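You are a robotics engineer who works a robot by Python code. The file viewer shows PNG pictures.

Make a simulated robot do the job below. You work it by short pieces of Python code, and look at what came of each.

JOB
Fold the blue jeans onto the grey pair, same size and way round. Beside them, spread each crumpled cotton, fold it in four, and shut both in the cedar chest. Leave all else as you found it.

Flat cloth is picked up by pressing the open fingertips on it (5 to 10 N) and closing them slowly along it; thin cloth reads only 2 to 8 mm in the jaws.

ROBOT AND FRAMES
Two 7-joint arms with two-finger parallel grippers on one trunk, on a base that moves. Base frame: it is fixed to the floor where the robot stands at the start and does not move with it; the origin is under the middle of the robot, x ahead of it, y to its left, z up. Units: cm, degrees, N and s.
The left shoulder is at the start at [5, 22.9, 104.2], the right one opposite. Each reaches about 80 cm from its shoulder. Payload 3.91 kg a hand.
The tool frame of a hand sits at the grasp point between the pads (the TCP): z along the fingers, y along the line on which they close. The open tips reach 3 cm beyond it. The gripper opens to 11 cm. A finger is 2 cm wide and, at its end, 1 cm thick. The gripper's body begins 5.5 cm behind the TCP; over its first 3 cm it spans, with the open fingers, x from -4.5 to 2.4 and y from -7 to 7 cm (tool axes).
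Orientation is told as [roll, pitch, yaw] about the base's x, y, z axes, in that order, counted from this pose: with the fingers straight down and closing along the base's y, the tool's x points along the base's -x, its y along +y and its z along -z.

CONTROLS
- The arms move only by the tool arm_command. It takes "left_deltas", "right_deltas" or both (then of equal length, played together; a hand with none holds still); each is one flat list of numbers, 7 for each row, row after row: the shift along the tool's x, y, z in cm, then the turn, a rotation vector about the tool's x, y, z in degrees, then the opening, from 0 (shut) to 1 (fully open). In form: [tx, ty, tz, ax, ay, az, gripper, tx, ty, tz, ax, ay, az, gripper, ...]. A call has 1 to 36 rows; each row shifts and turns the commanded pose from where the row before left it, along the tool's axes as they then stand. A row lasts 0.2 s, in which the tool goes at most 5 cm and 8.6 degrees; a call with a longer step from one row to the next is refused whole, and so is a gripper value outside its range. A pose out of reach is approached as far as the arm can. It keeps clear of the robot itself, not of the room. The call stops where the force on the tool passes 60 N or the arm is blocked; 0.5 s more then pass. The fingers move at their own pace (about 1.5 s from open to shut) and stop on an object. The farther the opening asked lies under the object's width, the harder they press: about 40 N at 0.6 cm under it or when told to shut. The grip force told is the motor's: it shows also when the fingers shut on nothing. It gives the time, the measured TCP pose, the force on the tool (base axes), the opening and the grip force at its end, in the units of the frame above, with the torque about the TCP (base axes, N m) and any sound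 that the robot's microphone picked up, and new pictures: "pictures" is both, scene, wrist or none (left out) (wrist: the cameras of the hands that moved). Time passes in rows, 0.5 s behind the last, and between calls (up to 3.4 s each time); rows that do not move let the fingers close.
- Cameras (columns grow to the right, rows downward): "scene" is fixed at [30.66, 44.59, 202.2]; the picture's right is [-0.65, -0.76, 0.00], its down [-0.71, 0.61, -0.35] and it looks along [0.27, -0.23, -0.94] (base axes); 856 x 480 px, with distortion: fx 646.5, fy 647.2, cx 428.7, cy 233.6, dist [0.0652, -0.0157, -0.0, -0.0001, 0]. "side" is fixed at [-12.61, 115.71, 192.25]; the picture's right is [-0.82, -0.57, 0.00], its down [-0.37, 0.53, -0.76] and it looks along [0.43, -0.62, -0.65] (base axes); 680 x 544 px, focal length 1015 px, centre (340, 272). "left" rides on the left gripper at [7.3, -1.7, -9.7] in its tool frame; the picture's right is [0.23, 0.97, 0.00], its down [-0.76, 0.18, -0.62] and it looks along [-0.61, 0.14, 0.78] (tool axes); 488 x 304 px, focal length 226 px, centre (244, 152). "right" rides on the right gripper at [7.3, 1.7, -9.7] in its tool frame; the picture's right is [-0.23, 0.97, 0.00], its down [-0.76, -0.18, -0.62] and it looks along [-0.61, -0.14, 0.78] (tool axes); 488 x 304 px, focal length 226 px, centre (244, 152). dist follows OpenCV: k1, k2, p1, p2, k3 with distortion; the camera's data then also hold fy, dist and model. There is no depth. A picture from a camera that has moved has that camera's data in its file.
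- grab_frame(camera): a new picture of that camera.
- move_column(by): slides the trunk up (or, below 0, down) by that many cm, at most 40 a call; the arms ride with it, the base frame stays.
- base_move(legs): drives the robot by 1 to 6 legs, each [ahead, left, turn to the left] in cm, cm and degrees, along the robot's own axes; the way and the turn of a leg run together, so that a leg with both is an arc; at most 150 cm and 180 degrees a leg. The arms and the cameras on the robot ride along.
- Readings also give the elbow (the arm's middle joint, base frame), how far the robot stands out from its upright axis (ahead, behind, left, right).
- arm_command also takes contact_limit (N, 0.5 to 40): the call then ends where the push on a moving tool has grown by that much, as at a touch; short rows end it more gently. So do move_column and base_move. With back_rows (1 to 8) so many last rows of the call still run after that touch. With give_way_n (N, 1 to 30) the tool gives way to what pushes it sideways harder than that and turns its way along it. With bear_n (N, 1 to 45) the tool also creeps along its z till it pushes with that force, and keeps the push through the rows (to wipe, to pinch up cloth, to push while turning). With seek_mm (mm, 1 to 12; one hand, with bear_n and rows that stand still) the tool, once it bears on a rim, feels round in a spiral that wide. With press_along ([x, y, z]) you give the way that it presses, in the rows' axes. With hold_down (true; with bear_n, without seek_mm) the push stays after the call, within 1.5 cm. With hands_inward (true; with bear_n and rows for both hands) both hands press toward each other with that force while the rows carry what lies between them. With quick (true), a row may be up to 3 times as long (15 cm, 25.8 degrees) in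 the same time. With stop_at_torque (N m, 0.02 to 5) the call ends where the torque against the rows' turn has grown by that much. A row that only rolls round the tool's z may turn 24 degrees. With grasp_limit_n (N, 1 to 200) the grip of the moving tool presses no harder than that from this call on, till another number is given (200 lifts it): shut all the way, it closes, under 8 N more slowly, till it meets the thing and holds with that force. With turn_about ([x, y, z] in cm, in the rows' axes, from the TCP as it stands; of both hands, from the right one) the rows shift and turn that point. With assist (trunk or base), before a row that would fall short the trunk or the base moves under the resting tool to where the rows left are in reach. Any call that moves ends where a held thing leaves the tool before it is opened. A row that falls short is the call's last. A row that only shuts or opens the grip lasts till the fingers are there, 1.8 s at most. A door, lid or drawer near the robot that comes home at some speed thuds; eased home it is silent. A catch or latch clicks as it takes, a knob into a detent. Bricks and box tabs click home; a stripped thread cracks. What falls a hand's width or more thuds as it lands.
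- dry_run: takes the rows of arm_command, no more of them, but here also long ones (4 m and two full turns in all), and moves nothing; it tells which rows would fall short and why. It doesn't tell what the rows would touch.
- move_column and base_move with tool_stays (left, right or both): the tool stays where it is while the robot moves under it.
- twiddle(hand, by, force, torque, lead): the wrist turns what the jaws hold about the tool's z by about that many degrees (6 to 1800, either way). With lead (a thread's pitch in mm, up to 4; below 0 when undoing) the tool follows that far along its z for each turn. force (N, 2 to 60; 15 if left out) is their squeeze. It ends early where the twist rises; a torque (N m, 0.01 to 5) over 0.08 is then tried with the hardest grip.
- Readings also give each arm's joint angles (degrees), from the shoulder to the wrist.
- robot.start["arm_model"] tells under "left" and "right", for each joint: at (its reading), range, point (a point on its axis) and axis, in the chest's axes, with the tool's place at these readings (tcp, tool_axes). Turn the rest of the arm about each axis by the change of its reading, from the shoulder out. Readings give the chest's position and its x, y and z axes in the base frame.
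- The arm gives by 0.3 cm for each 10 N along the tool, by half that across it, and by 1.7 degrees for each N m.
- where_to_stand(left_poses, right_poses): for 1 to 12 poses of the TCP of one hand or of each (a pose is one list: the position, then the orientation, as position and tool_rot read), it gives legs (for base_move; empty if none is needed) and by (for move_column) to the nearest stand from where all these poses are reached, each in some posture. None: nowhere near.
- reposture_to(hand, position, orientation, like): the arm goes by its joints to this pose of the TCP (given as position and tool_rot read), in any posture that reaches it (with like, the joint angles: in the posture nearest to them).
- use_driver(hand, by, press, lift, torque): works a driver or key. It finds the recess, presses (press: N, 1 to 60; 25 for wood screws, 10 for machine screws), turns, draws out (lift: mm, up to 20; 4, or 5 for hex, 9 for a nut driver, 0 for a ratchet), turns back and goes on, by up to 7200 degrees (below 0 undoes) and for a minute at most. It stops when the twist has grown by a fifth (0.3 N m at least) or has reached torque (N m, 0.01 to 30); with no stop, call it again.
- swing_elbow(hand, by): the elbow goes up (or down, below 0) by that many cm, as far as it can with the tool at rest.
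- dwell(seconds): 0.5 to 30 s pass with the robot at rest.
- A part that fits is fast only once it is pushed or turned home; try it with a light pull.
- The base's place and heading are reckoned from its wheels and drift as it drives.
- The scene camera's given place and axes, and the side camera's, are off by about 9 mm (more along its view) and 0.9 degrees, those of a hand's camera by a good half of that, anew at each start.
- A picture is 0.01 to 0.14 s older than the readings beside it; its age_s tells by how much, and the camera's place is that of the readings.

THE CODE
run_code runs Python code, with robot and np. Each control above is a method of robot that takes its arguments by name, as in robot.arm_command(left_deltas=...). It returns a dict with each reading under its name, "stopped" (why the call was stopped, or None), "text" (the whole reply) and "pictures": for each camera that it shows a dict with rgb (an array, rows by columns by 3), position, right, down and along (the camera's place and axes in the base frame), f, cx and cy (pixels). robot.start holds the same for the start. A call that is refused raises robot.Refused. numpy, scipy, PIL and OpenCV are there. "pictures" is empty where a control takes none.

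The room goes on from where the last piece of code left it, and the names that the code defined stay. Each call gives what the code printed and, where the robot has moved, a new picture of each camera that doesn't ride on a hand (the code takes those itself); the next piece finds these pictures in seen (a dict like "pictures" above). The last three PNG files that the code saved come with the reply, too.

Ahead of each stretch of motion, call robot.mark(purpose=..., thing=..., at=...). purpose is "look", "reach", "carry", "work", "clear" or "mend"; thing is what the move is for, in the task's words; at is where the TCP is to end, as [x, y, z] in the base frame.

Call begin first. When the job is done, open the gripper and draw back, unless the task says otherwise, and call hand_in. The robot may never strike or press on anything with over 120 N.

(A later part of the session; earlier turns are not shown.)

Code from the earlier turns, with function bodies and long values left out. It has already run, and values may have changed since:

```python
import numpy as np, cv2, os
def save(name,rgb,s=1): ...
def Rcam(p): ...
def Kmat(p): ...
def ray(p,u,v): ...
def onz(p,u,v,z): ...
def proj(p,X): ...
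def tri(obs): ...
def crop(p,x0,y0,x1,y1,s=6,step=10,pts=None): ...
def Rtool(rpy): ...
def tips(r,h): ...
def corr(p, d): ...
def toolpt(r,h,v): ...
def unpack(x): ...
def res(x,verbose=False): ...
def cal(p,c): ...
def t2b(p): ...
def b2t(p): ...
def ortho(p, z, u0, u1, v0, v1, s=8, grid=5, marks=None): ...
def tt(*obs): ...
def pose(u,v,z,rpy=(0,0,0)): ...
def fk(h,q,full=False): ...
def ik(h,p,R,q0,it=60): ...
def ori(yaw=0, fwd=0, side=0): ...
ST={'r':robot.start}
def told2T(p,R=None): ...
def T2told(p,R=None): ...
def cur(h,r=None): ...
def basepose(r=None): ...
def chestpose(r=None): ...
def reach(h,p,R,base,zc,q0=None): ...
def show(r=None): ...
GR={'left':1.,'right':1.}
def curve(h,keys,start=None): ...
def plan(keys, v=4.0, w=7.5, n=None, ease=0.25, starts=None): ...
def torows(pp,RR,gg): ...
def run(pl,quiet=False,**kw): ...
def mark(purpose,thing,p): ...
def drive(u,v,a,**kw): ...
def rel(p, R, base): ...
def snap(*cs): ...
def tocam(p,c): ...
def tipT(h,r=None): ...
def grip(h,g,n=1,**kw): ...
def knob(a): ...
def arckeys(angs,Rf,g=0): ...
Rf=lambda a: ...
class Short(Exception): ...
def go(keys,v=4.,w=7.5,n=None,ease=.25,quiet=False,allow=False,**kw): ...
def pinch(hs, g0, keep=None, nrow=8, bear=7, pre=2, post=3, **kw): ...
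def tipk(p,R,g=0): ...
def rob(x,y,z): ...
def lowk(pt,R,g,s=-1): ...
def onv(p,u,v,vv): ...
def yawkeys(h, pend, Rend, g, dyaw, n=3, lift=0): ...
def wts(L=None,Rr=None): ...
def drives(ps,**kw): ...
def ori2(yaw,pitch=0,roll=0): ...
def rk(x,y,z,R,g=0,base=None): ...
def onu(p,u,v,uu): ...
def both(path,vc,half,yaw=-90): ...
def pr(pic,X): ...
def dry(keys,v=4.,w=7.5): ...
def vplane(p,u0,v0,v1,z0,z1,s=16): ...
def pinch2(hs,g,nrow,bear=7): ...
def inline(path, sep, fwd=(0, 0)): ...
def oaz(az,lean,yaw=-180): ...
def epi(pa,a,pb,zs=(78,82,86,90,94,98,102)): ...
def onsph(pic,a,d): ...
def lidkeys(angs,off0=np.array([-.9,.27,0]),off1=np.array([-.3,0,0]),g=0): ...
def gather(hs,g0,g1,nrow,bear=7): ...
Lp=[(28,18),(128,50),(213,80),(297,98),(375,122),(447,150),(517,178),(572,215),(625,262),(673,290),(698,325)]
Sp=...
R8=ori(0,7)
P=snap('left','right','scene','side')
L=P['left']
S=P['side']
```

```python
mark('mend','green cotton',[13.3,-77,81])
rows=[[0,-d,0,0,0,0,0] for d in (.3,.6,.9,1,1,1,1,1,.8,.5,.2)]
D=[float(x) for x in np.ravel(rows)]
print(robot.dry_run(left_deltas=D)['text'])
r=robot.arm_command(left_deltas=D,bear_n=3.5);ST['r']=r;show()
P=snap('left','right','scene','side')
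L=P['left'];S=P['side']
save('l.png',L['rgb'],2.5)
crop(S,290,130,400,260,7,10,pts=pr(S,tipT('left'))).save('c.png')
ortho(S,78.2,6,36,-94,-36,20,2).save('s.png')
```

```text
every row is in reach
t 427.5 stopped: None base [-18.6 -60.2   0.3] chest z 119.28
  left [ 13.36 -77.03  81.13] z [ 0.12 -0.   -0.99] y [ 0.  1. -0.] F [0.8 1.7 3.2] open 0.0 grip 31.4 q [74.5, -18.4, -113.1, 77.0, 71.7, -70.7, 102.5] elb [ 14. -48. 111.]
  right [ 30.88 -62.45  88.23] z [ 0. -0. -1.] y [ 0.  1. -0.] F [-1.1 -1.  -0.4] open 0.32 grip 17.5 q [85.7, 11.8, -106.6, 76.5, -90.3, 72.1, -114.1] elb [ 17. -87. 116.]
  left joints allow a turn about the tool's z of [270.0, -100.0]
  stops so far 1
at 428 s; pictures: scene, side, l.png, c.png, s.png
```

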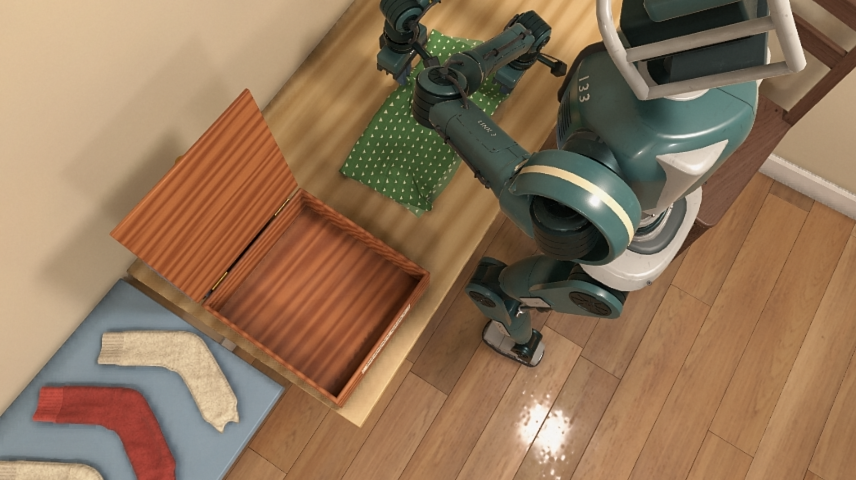

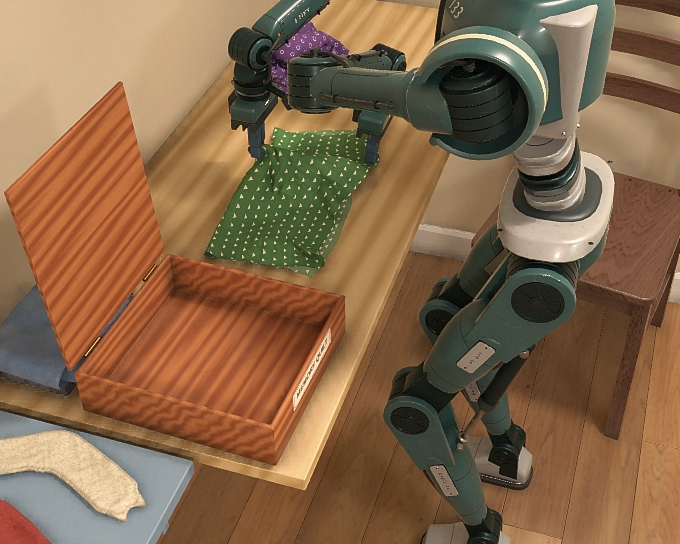

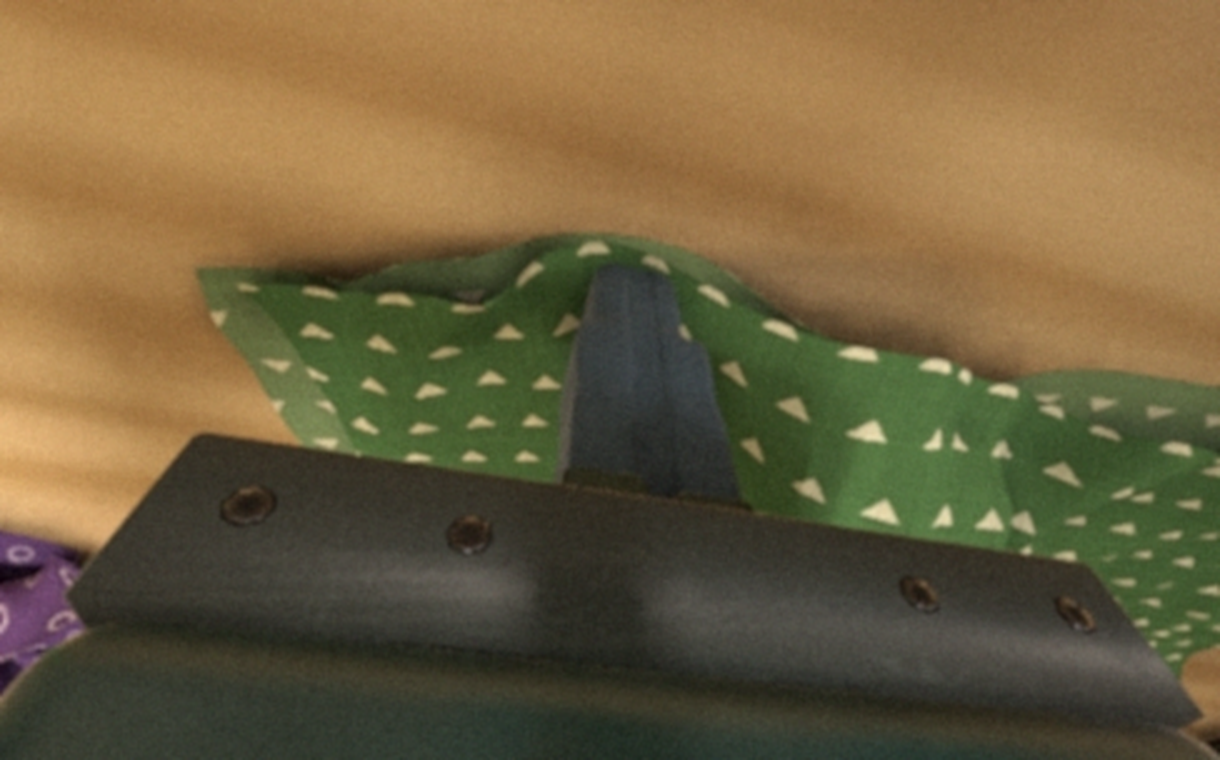

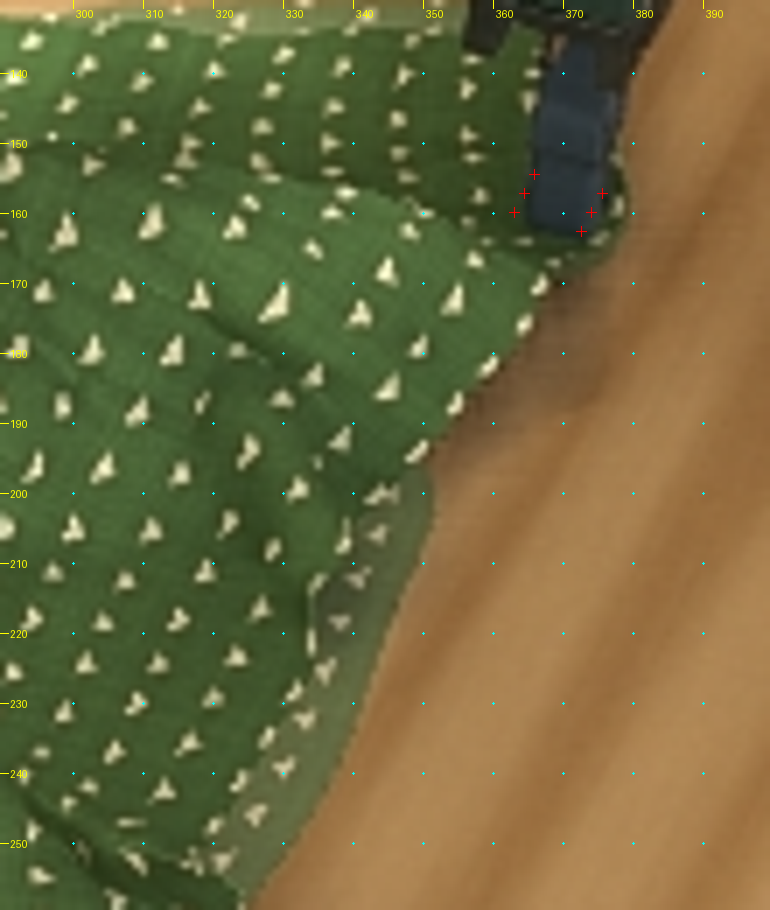

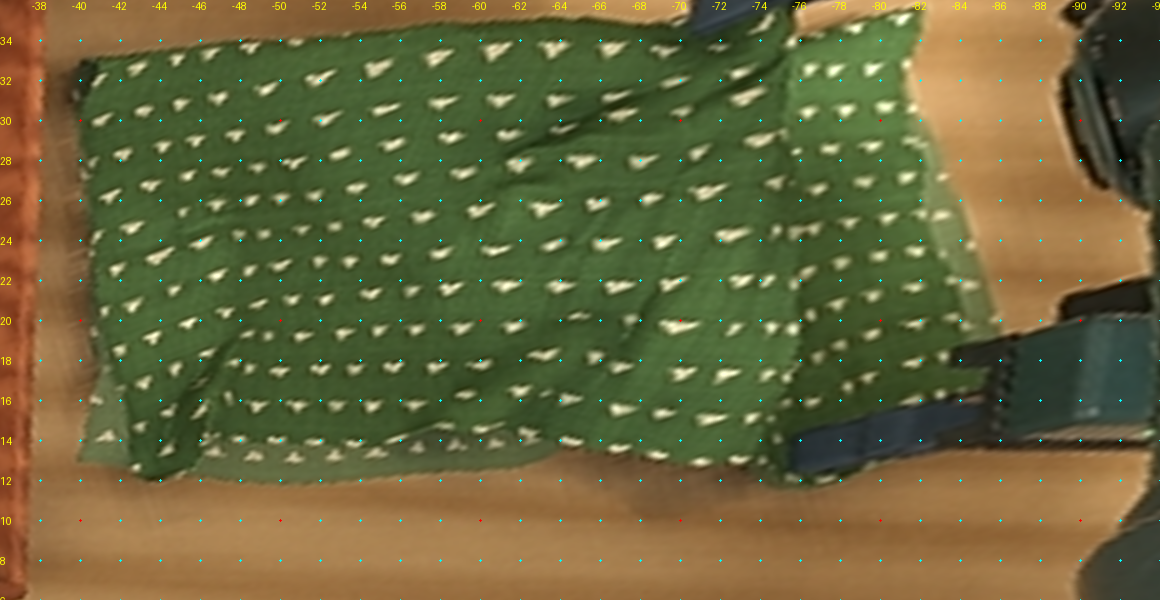

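```python
Lp=[(657,263),(712,295),(778,328),(857,353),(935,366),(963,375),(1003,390),(1050,411),(1105,433),(1178,449)]
Sp=[(375,164),(369,167),(366.5,170),(364.5,176),(359.5,182),(354.5,187),(349,194),(343,200),(338.5,207),(334.5,213),(334,221),(331.5,229)]
for i,a in enumerate(Lp):
    res=[(j,)+tt((L,a[0]/2.5-.3,a[1]/2.5-.3),(S,*b)) for j,b in enumerate(Sp)]
    print(i+6,[(j,X.tolist(),e[0]) for j,X,e in res if e[0]<.45 and 77<X[2]<86])
crop(L,250,85,488,215,6,10).save('l.png')
crop(S,335,150,385,215,16,10).save('c.png')
crop(P['scene'],440,70,540,190,8,10).save('s.png')
```

```text
6 [(0, [12.5, -76.4, 77.6], 0.21)]
7 [(0, [12.3, -75.1, 78.7], 0.35), (1, [13.2, -74.8, 77.8], 0.08), (2, [13.6, -74.6, 77.1], 0.08)]
8 [(0, [11.9, -73.8, 79.7], 0.44), (1, [12.8, -73.3, 78.9], 0.19), (2, [13.2, -73.0, 78.4], 0.19), (3, [13.7, -72.5, 77.4], 0.42)]
9 [(0, [11.5, -72.4, 80.7], 0.4), (1, [12.3, -71.8, 80.0], 0.14), (2, [12.7, -71.4, 79.5], 0.15), (3, [13.1, -70.8, 78.6], 0.37), (4, [13.9, -70.0, 77.6], 0.38)]
10 [(0, [11.1, -71.2, 81.4], 0.25), (1, [11.8, -70.5, 80.8], 0.01), (2, [12.2, -70.1, 80.4], 0.02), (3, [12.5, -69.4, 79.5], 0.19), (4, [13.2, -68.5, 78.6], 0.18), (5, [13.9, -67.7, 77.8], 0.11)]
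11 [(0, [11.0, -70.8, 81.7], 0.24), (1, [11.7, -70.1, 81.1], 0.02), (2, [12.1, -69.6, 80.7], 0.03), (3, [12.4, -68.9, 79.9], 0.18), (4, [13.1, -68.0, 79.0], 0.17), (5, [13.7, -67.1, 78.2], 0.1), (6, [14.5, -66.0, 77.1], 0.11)]
12 [(0, [10.8, -70.2, 82.1], 0.25), (1, [11.5, -69.5, 81.6], 0.01), (2, [11.9, -69.0, 81.2], 0.02), (3, [12.2, -68.2, 80.4], 0.19), (4, [12.9, -67.2, 79.5], 0.18), (5, [13.5, -66.3, 78.8], 0.11), (6, [14.3, -65.2, 77.8], 0.12)]
13 [(0, [10.6, -69.6, 82.6], 0.29), (1, [11.4, -68.8, 82.1], 0.03), (2, [11.7, -68.3, 81.7], 0.02), (3, [12.0, -67.4, 81.0], 0.24), (4, [12.6, -66.4, 80.2], 0.23), (5, [13.3, -65.4, 79.5], 0.16), (6, [14.0, -64.2, 78.6], 0.18), (7, [14.8, -63.1, 77.8], 0.1)]
14 [(0, [10.5, -68.9, 83.1], 0.31), (1, [11.2, -68.1, 82.7], 0.05), (2, [11.5, -67.5, 82.3], 0.05), (3, [11.8, -66.6, 81.6], 0.26), (4, [12.4, -65.5, 80.9], 0.25), (5, [13.0, -64.5, 80.3], 0.19), (6, [13.7, -63.2, 79.4], 0.21), (7, [14.4, -62.0, 78.6], 0.13), (8, [15.0, -60.8, 77.8], 0.22), (9, [15.5, -59.8, 77.1], 0.29)]
15 [(0, [10.2, -68.1, 83.6], 0.22), (1, [10.9, -67.2, 83.2], 0.04), (2, [11.2, -66.6, 82.9], 0.04), (3, [11.4, -65.7, 82.3], 0.16), (4, [12.0, -64.5, 81.6], 0.15), (5, [12.6, -63.4, 81.0], 0.07), (6, [13.2, -62.0, 80.2], 0.08), (7, [13.9, -60.7, 79.5], 0.0), (8, [14.4, -59.5, 78.8], 0.08), (9, [14.9, -58.4, 78.1], 0.13)]
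at 428 s; pictures: l.png, c.png, s.png
```

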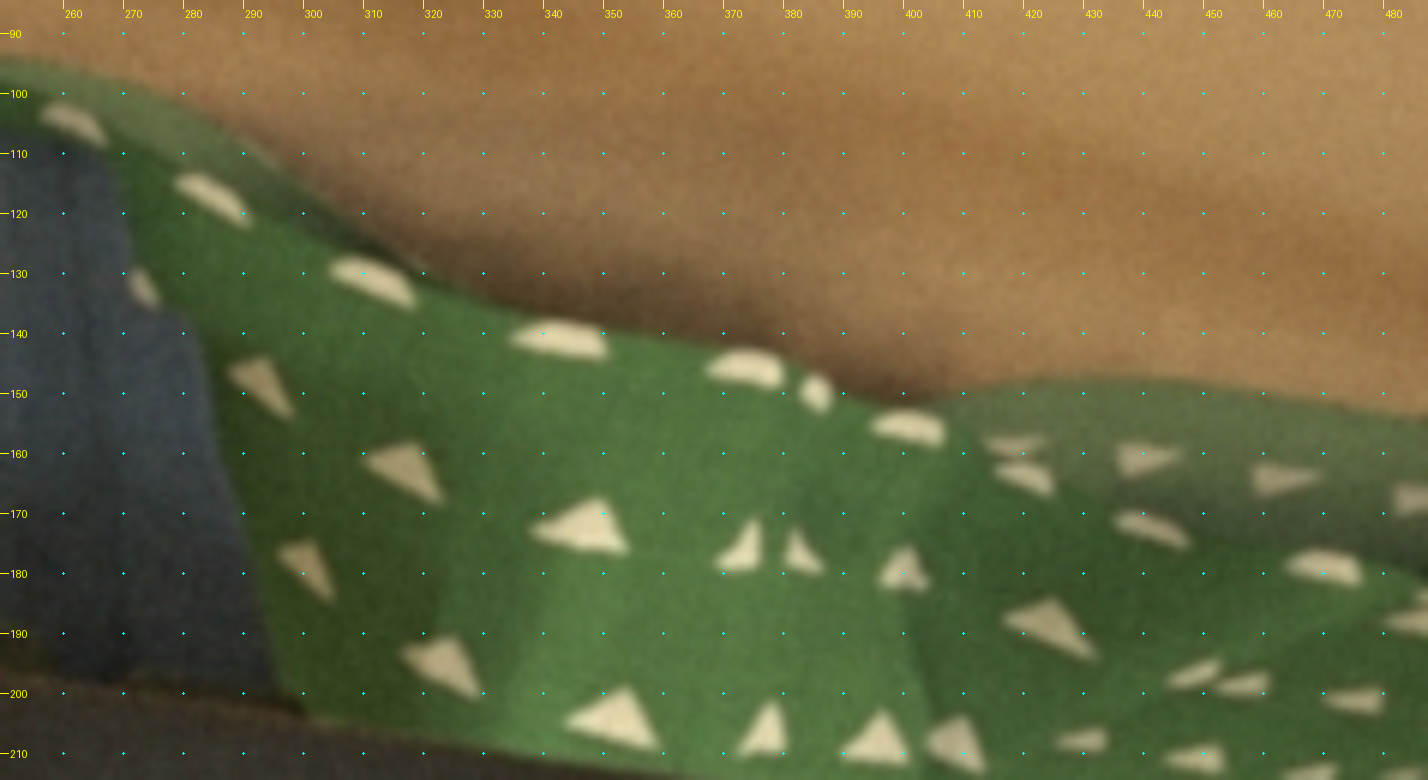

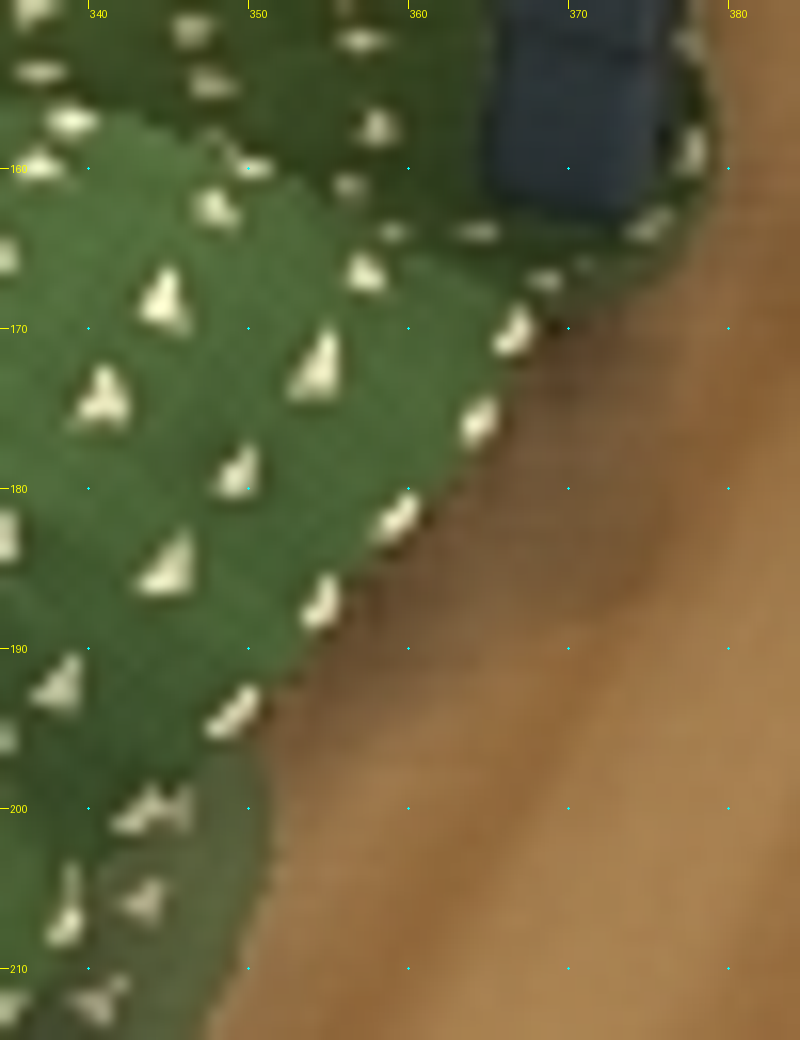

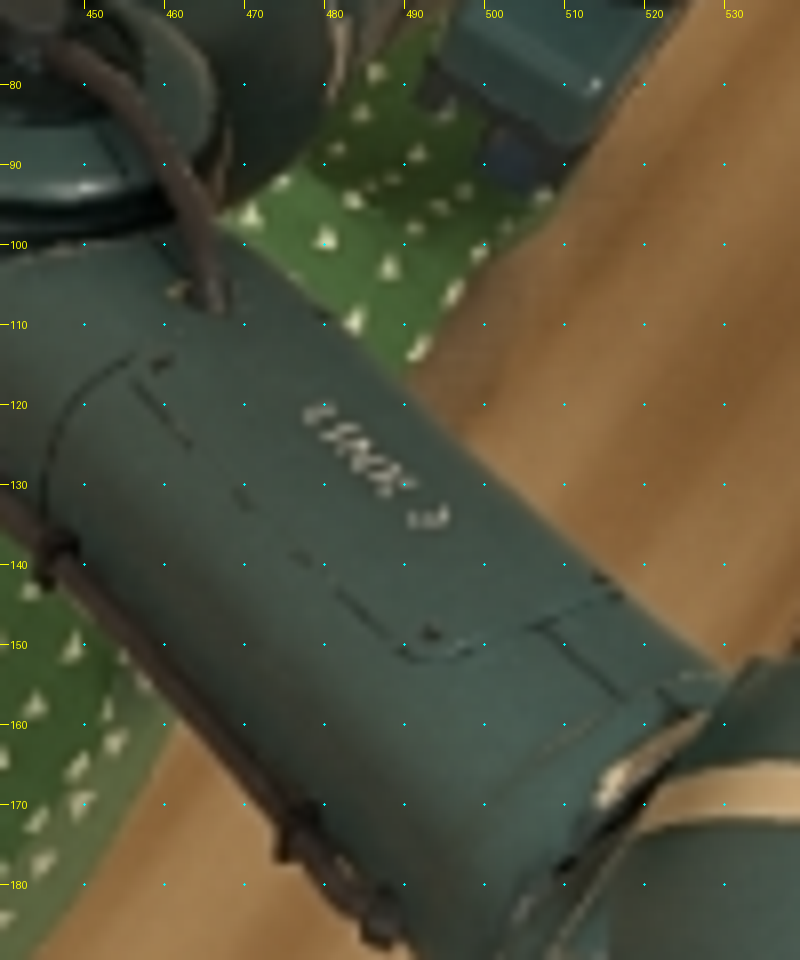

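```python
mark('mend','green cotton',[15.7,-65.3,81])
R3=ori(0,2)
pr_,Rr=cur('right');tipr=pr_+3*Rr[:,2]
go({'left':[tipk([13.7,-76.5,81],ori(0,7),0),tipk([14.8,-71,82.5],ori(0,5),.45),tipk([15.8,-65.3,81.2],R3,.68),tipk([15.8,-65.3,78.6],R3,.68)],
    'right':[tipk(tipr+[.1,-.2,0],ori(0,-4),0),tipk(tipr+[.4,-1,-.4],ori(0,-12),0),tipk(tipr+[.6,-1.6,-.7],ori(0,-18),0),tipk(tipr+[.6,-1.6,-.8],ori(0,-18),0)]},v=2,w=4)
P=snap('left','right','scene','side')
L=P['left'];S=P['side']
save('l.png',L['rgb'],2.5)
crop(S,290,130,400,260,7,10,pts=pr(S,tipT('left'))).save('c.png')
ortho(L,78.4,6,30,-88,-42,24,2,marks=tipT('left')).save('s.png')
```

```text
t 430.3 stopped: None base [-18.6 -60.2   0.3] chest z 119.41
  left [ 15.62 -65.43  81.44] z [ 0.03 -0.   -1.  ] y [ 0.  1. -0.] F [-0.   0.2  0.5] open 7.36 grip 0.0 q [77.6, 3.1, -112.8, 95.3, 72.3, -68.6, 97.9] elb [ 16. -37. 112.]
  right [ 32.41 -64.01  87.3 ] z [-0.31  0.01 -0.95] y [0. 1. 0.] F [0.  0.4 0.1] open 0.32 grip 17.0 q [80.3, 5.0, -102.2, 50.9, -76.2, 85.9, -135.0] elb [ 17. -83. 114.]
  left joints allow a turn about the tool's z of [270.0, -110.0]
  right joints allow a turn about the tool's z of [320.0, -30.0]
  stops so far 1
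at 430 s; pictures: scene, side, l.png, c.png, s.png
```

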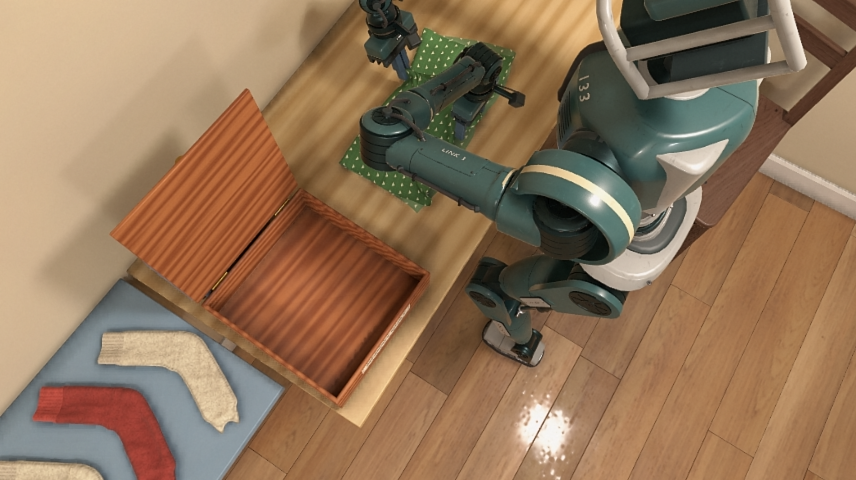

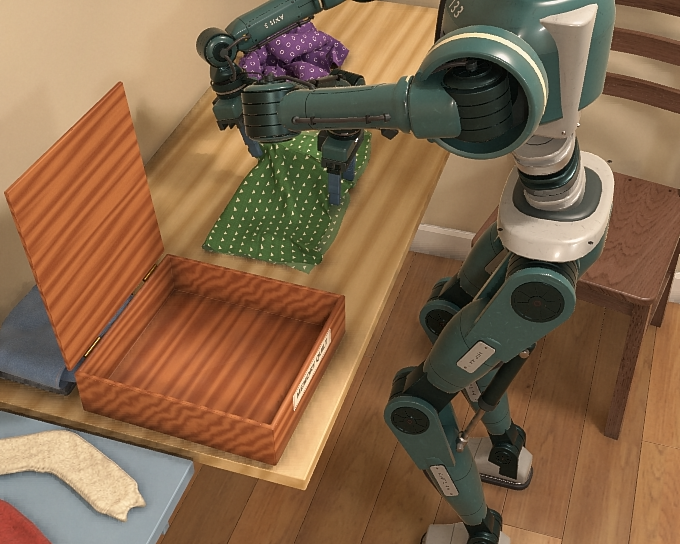

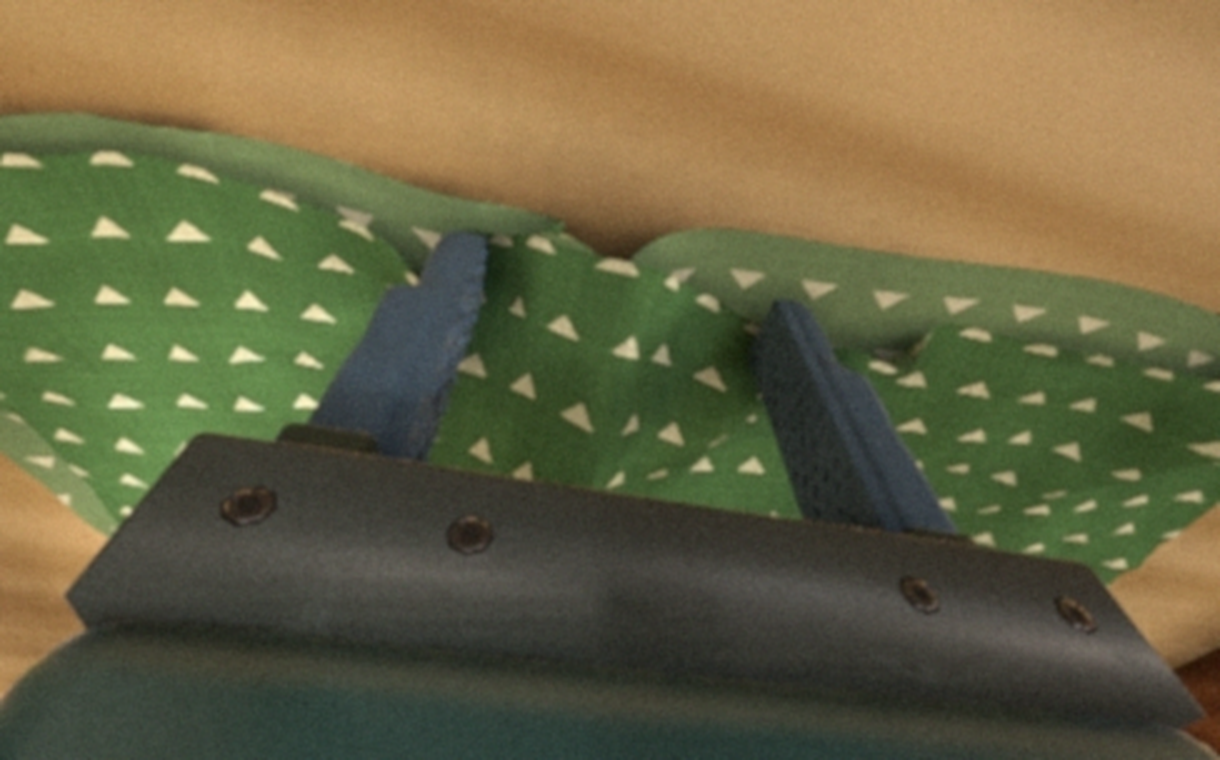

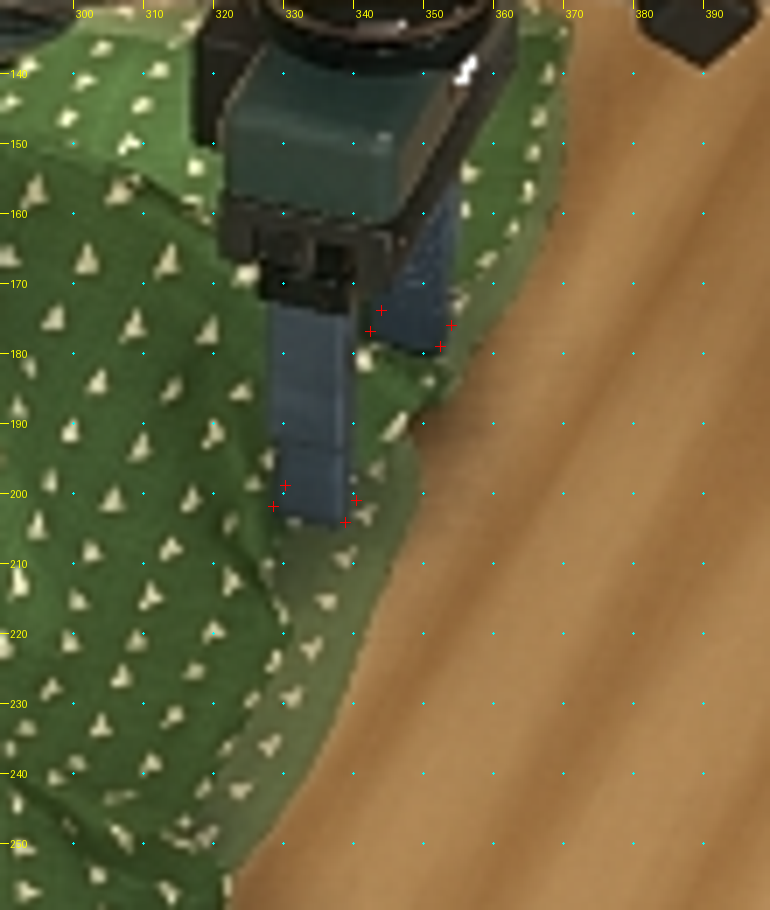

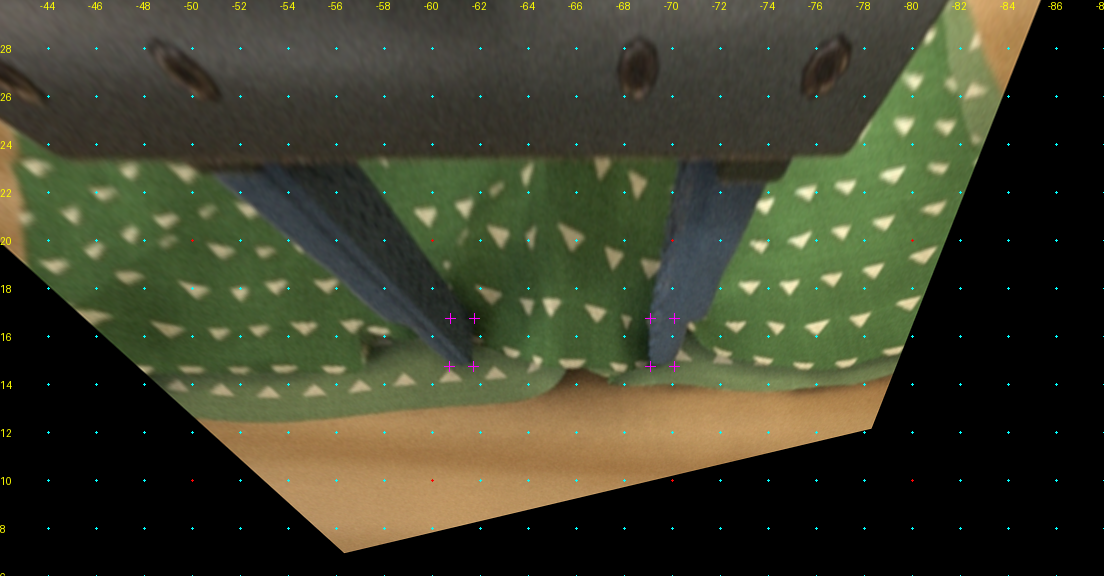

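```python
go({'left':[tipk([16.3,-65.5,79.1],R3,.68),tipk([16.8,-65.5,78.9],R3,.68),tipk([16.85,-65.5,78.3],R3,.68)]},v=1,n=3,quiet=True)
gather(['left'],.68,.16,8,bear=6)
P=snap('left','right','scene','side')
L=P['left'];S=P['side']
save('l.png',L['rgb'],2.5)
crop(S,290,130,400,260,7,10,pts=pr(S,tipT('left'))).save('c.png')
ortho(L,78.4,6,30,-88,-42,24,2,marks=tipT('left')).save('s.png')
```

```text
t 435.1 stopped: None base [-18.6 -60.2   0.3] chest z 119.31
  left [ 16.78 -65.57  81.02] z [ 0.03 -0.01 -1.  ] y [-0.    1.   -0.01] F [ 0.1 -1.2  6.2] open 1.62 grip 2.4 q [77.6, 2.8, -113.0, 92.6, 73.3, -67.4, 95.9] elb [ 16. -37. 112.]
  right [ 32.39 -64.03  87.34] z [-0.31  0.01 -0.95] y [0. 1. 0.] F [0.  0.4 0.2] open 0.32 grip 16.5 q [80.4, 5.1, -102.2, 51.0, -76.1, 86.0, -134.9] elb [ 17. -83. 114.]
  left_mean force [0.27, -0.17, 5.27]
  right_mean force [0.04, 0.43, 0.16]
  left joints allow a turn about the tool's z of [270.0, -80.0]
  stops so far 1
at 435 s; pictures: scene, side, l.png, c.png, s.png
```

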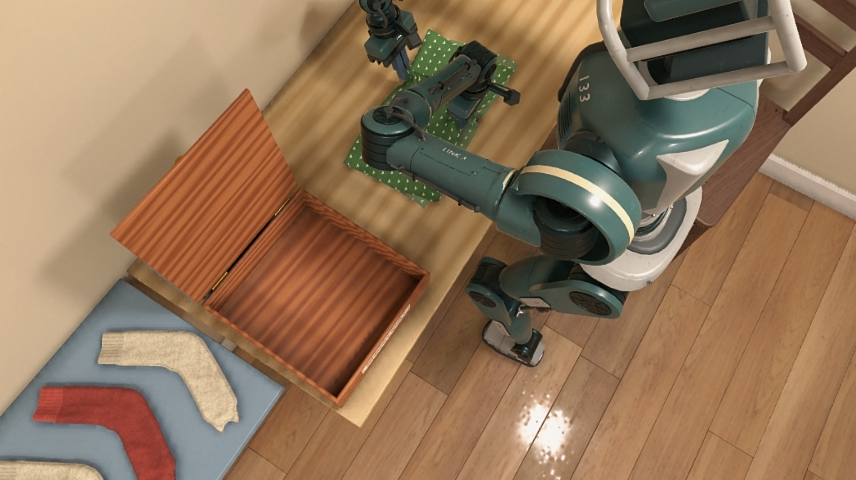

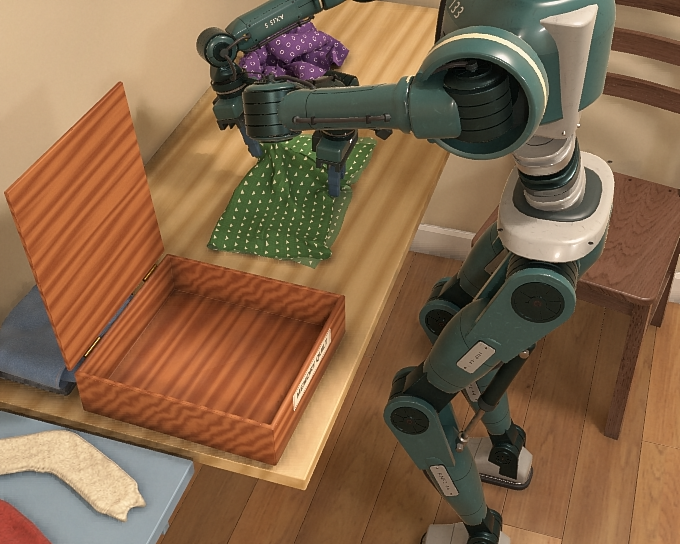

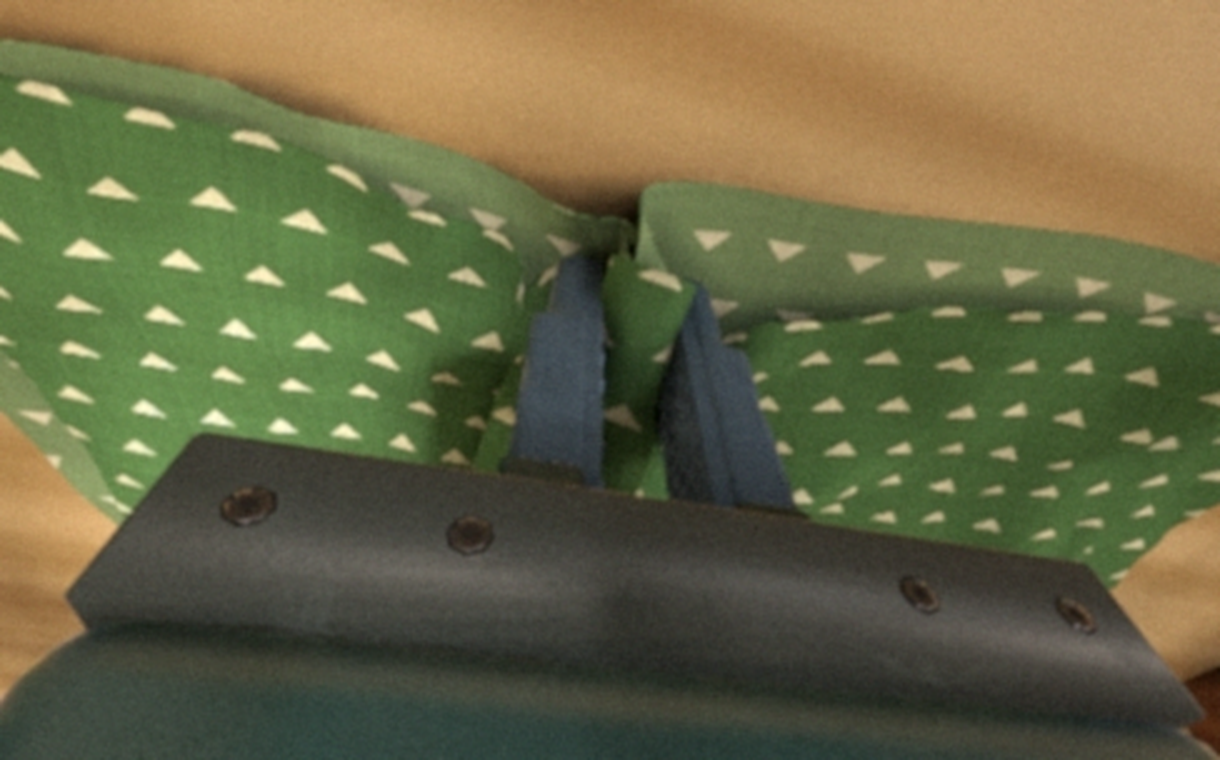

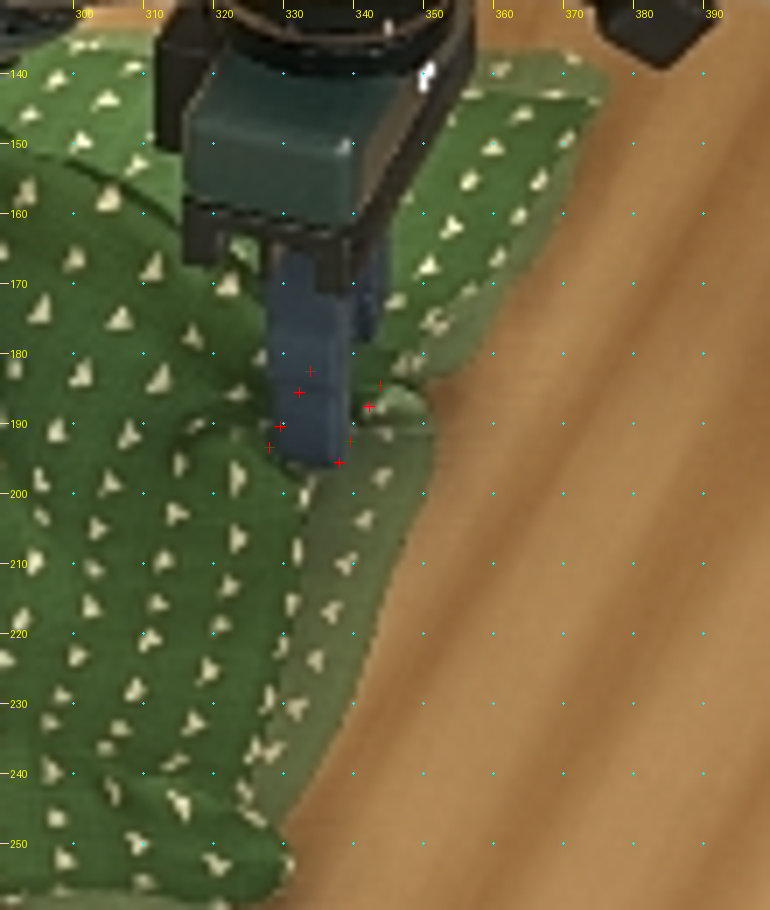

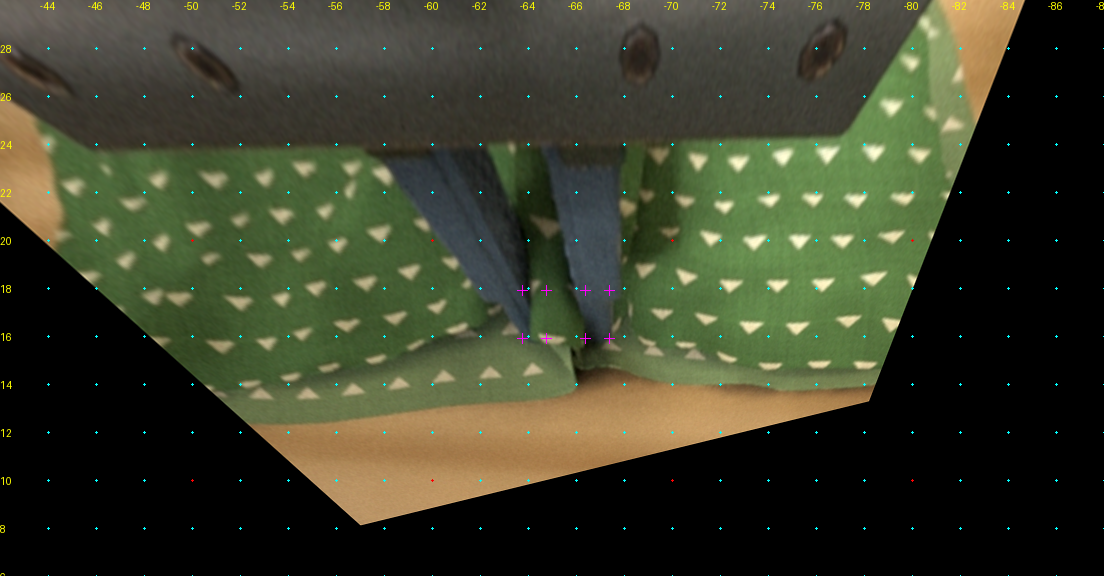

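```python
r=robot.arm_command(left_deltas=[0,0,-.22,0,0,0,.16, 0,0,0,0,0,0,0, 0,0,0,0,0,0,0]);ST['r']=r;GR['left']=0;show()
```

```text
t 436.3 stopped: None base [-18.6 -60.2   0.3] chest z 119.31
  left [ 16.76 -65.43  81.06] z [ 0.03 -0.   -1.  ] y [-0.  1. -0.] F [ 0.2 -0.4  3.1] open 0.44 grip 22.3 q [77.6, 2.9, -112.9, 92.7, 73.5, -67.7, 95.8] elb [ 16. -37. 112.]
  right [ 32.4  -64.01  87.32] z [-0.31  0.01 -0.95] y [0. 1. 0.] F [-0.2  0.4  0. ] open 0.32 grip 17.0 q [80.4, 5.1, -102.2, 51.0, -76.2, 86.0, -134.9] elb [ 17. -83. 114.]
  left_mean force [0.33, -0.5, 3.06]
  right_mean force [-0.19, 0.38, 0.1]
  left joints allow a turn about the tool's z of [270.0, -80.0]
  stops so far 1
at 436 s; pictures: scene, side
```

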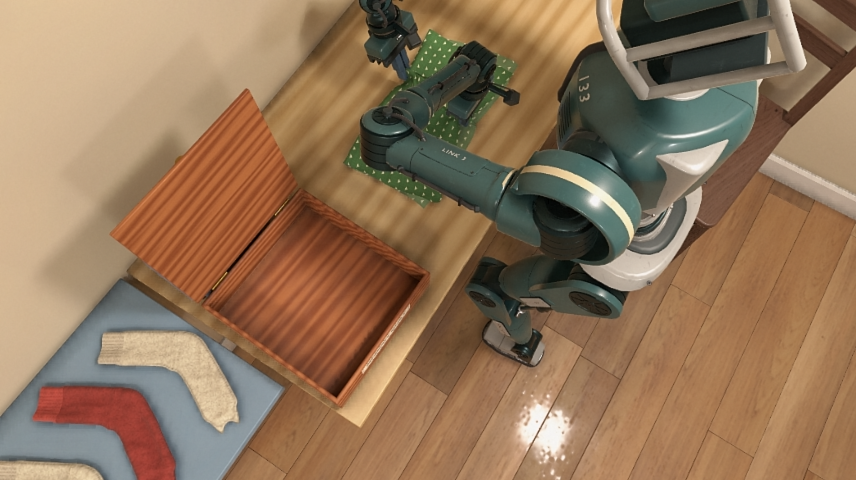

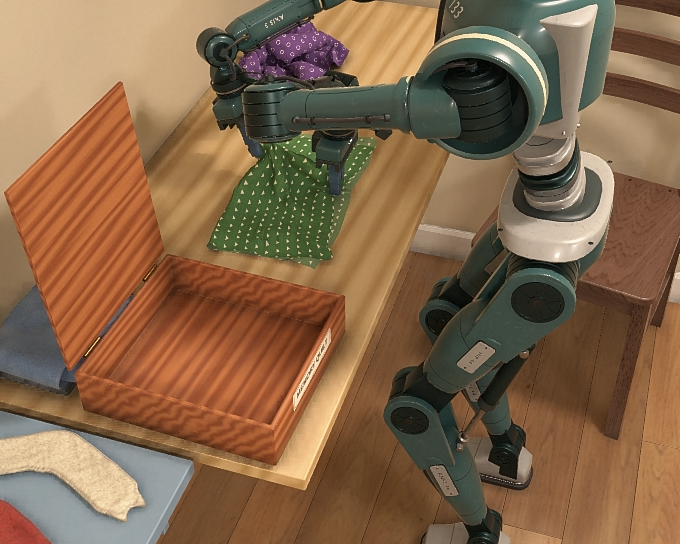

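```python
mark('work','green cotton',[14,-64.8,89])
go({'left':[tipk([16.2,-65.3,81],ori(0,2),0),tipk([14.2,-64.8,86],ori(0,2),0)],
    'right':[tipk([31.5,-64.2,84.9],ori(0,-14),0),tipk([31.5,-64.8,86],ori(0,-7),0)]},v=1.2,w=3)
P=snap('left','right','scene','side')
L=P['left'];S=P['side']
save('l.png',L['rgb'],2.5)
crop(S,240,110,400,260,6,10,pts=pr(S,tipT('left'))).save('c.png')
save('s.png',P['right']['rgb'],2)
```

```text
t 438.7 stopped: None base [-18.6 -60.2   0.3] chest z 119.34
  left [ 14.24 -64.74  88.89] z [ 0.04  0.   -1.  ] y [-0.  1.  0.] F [ 7.  -0.1 -1.1] open 0.4 grip 40.0 q [85.8, 6.0, -107.6, 105.9, 78.5, -74.5, 102.1] elb [ 17. -36. 116.]
  right [ 31.67 -64.78  88.92] z [-0.14 -0.   -0.99] y [-0.01  1.   -0.  ] F [-6.1  0.7  1.3] open 0.32 grip 17.5 q [84.7, 12.7, -104.0, 69.4, -83.0, 78.3, -124.2] elb [ 17. -88. 116.]
  left joints allow a turn about the tool's z of [270.0, -70.0]
  right joints allow a turn about the tool's z of [300.0, -40.0]
  stops so far 1
at 439 s; pictures: scene, side, l.png, c.png, s.png
```

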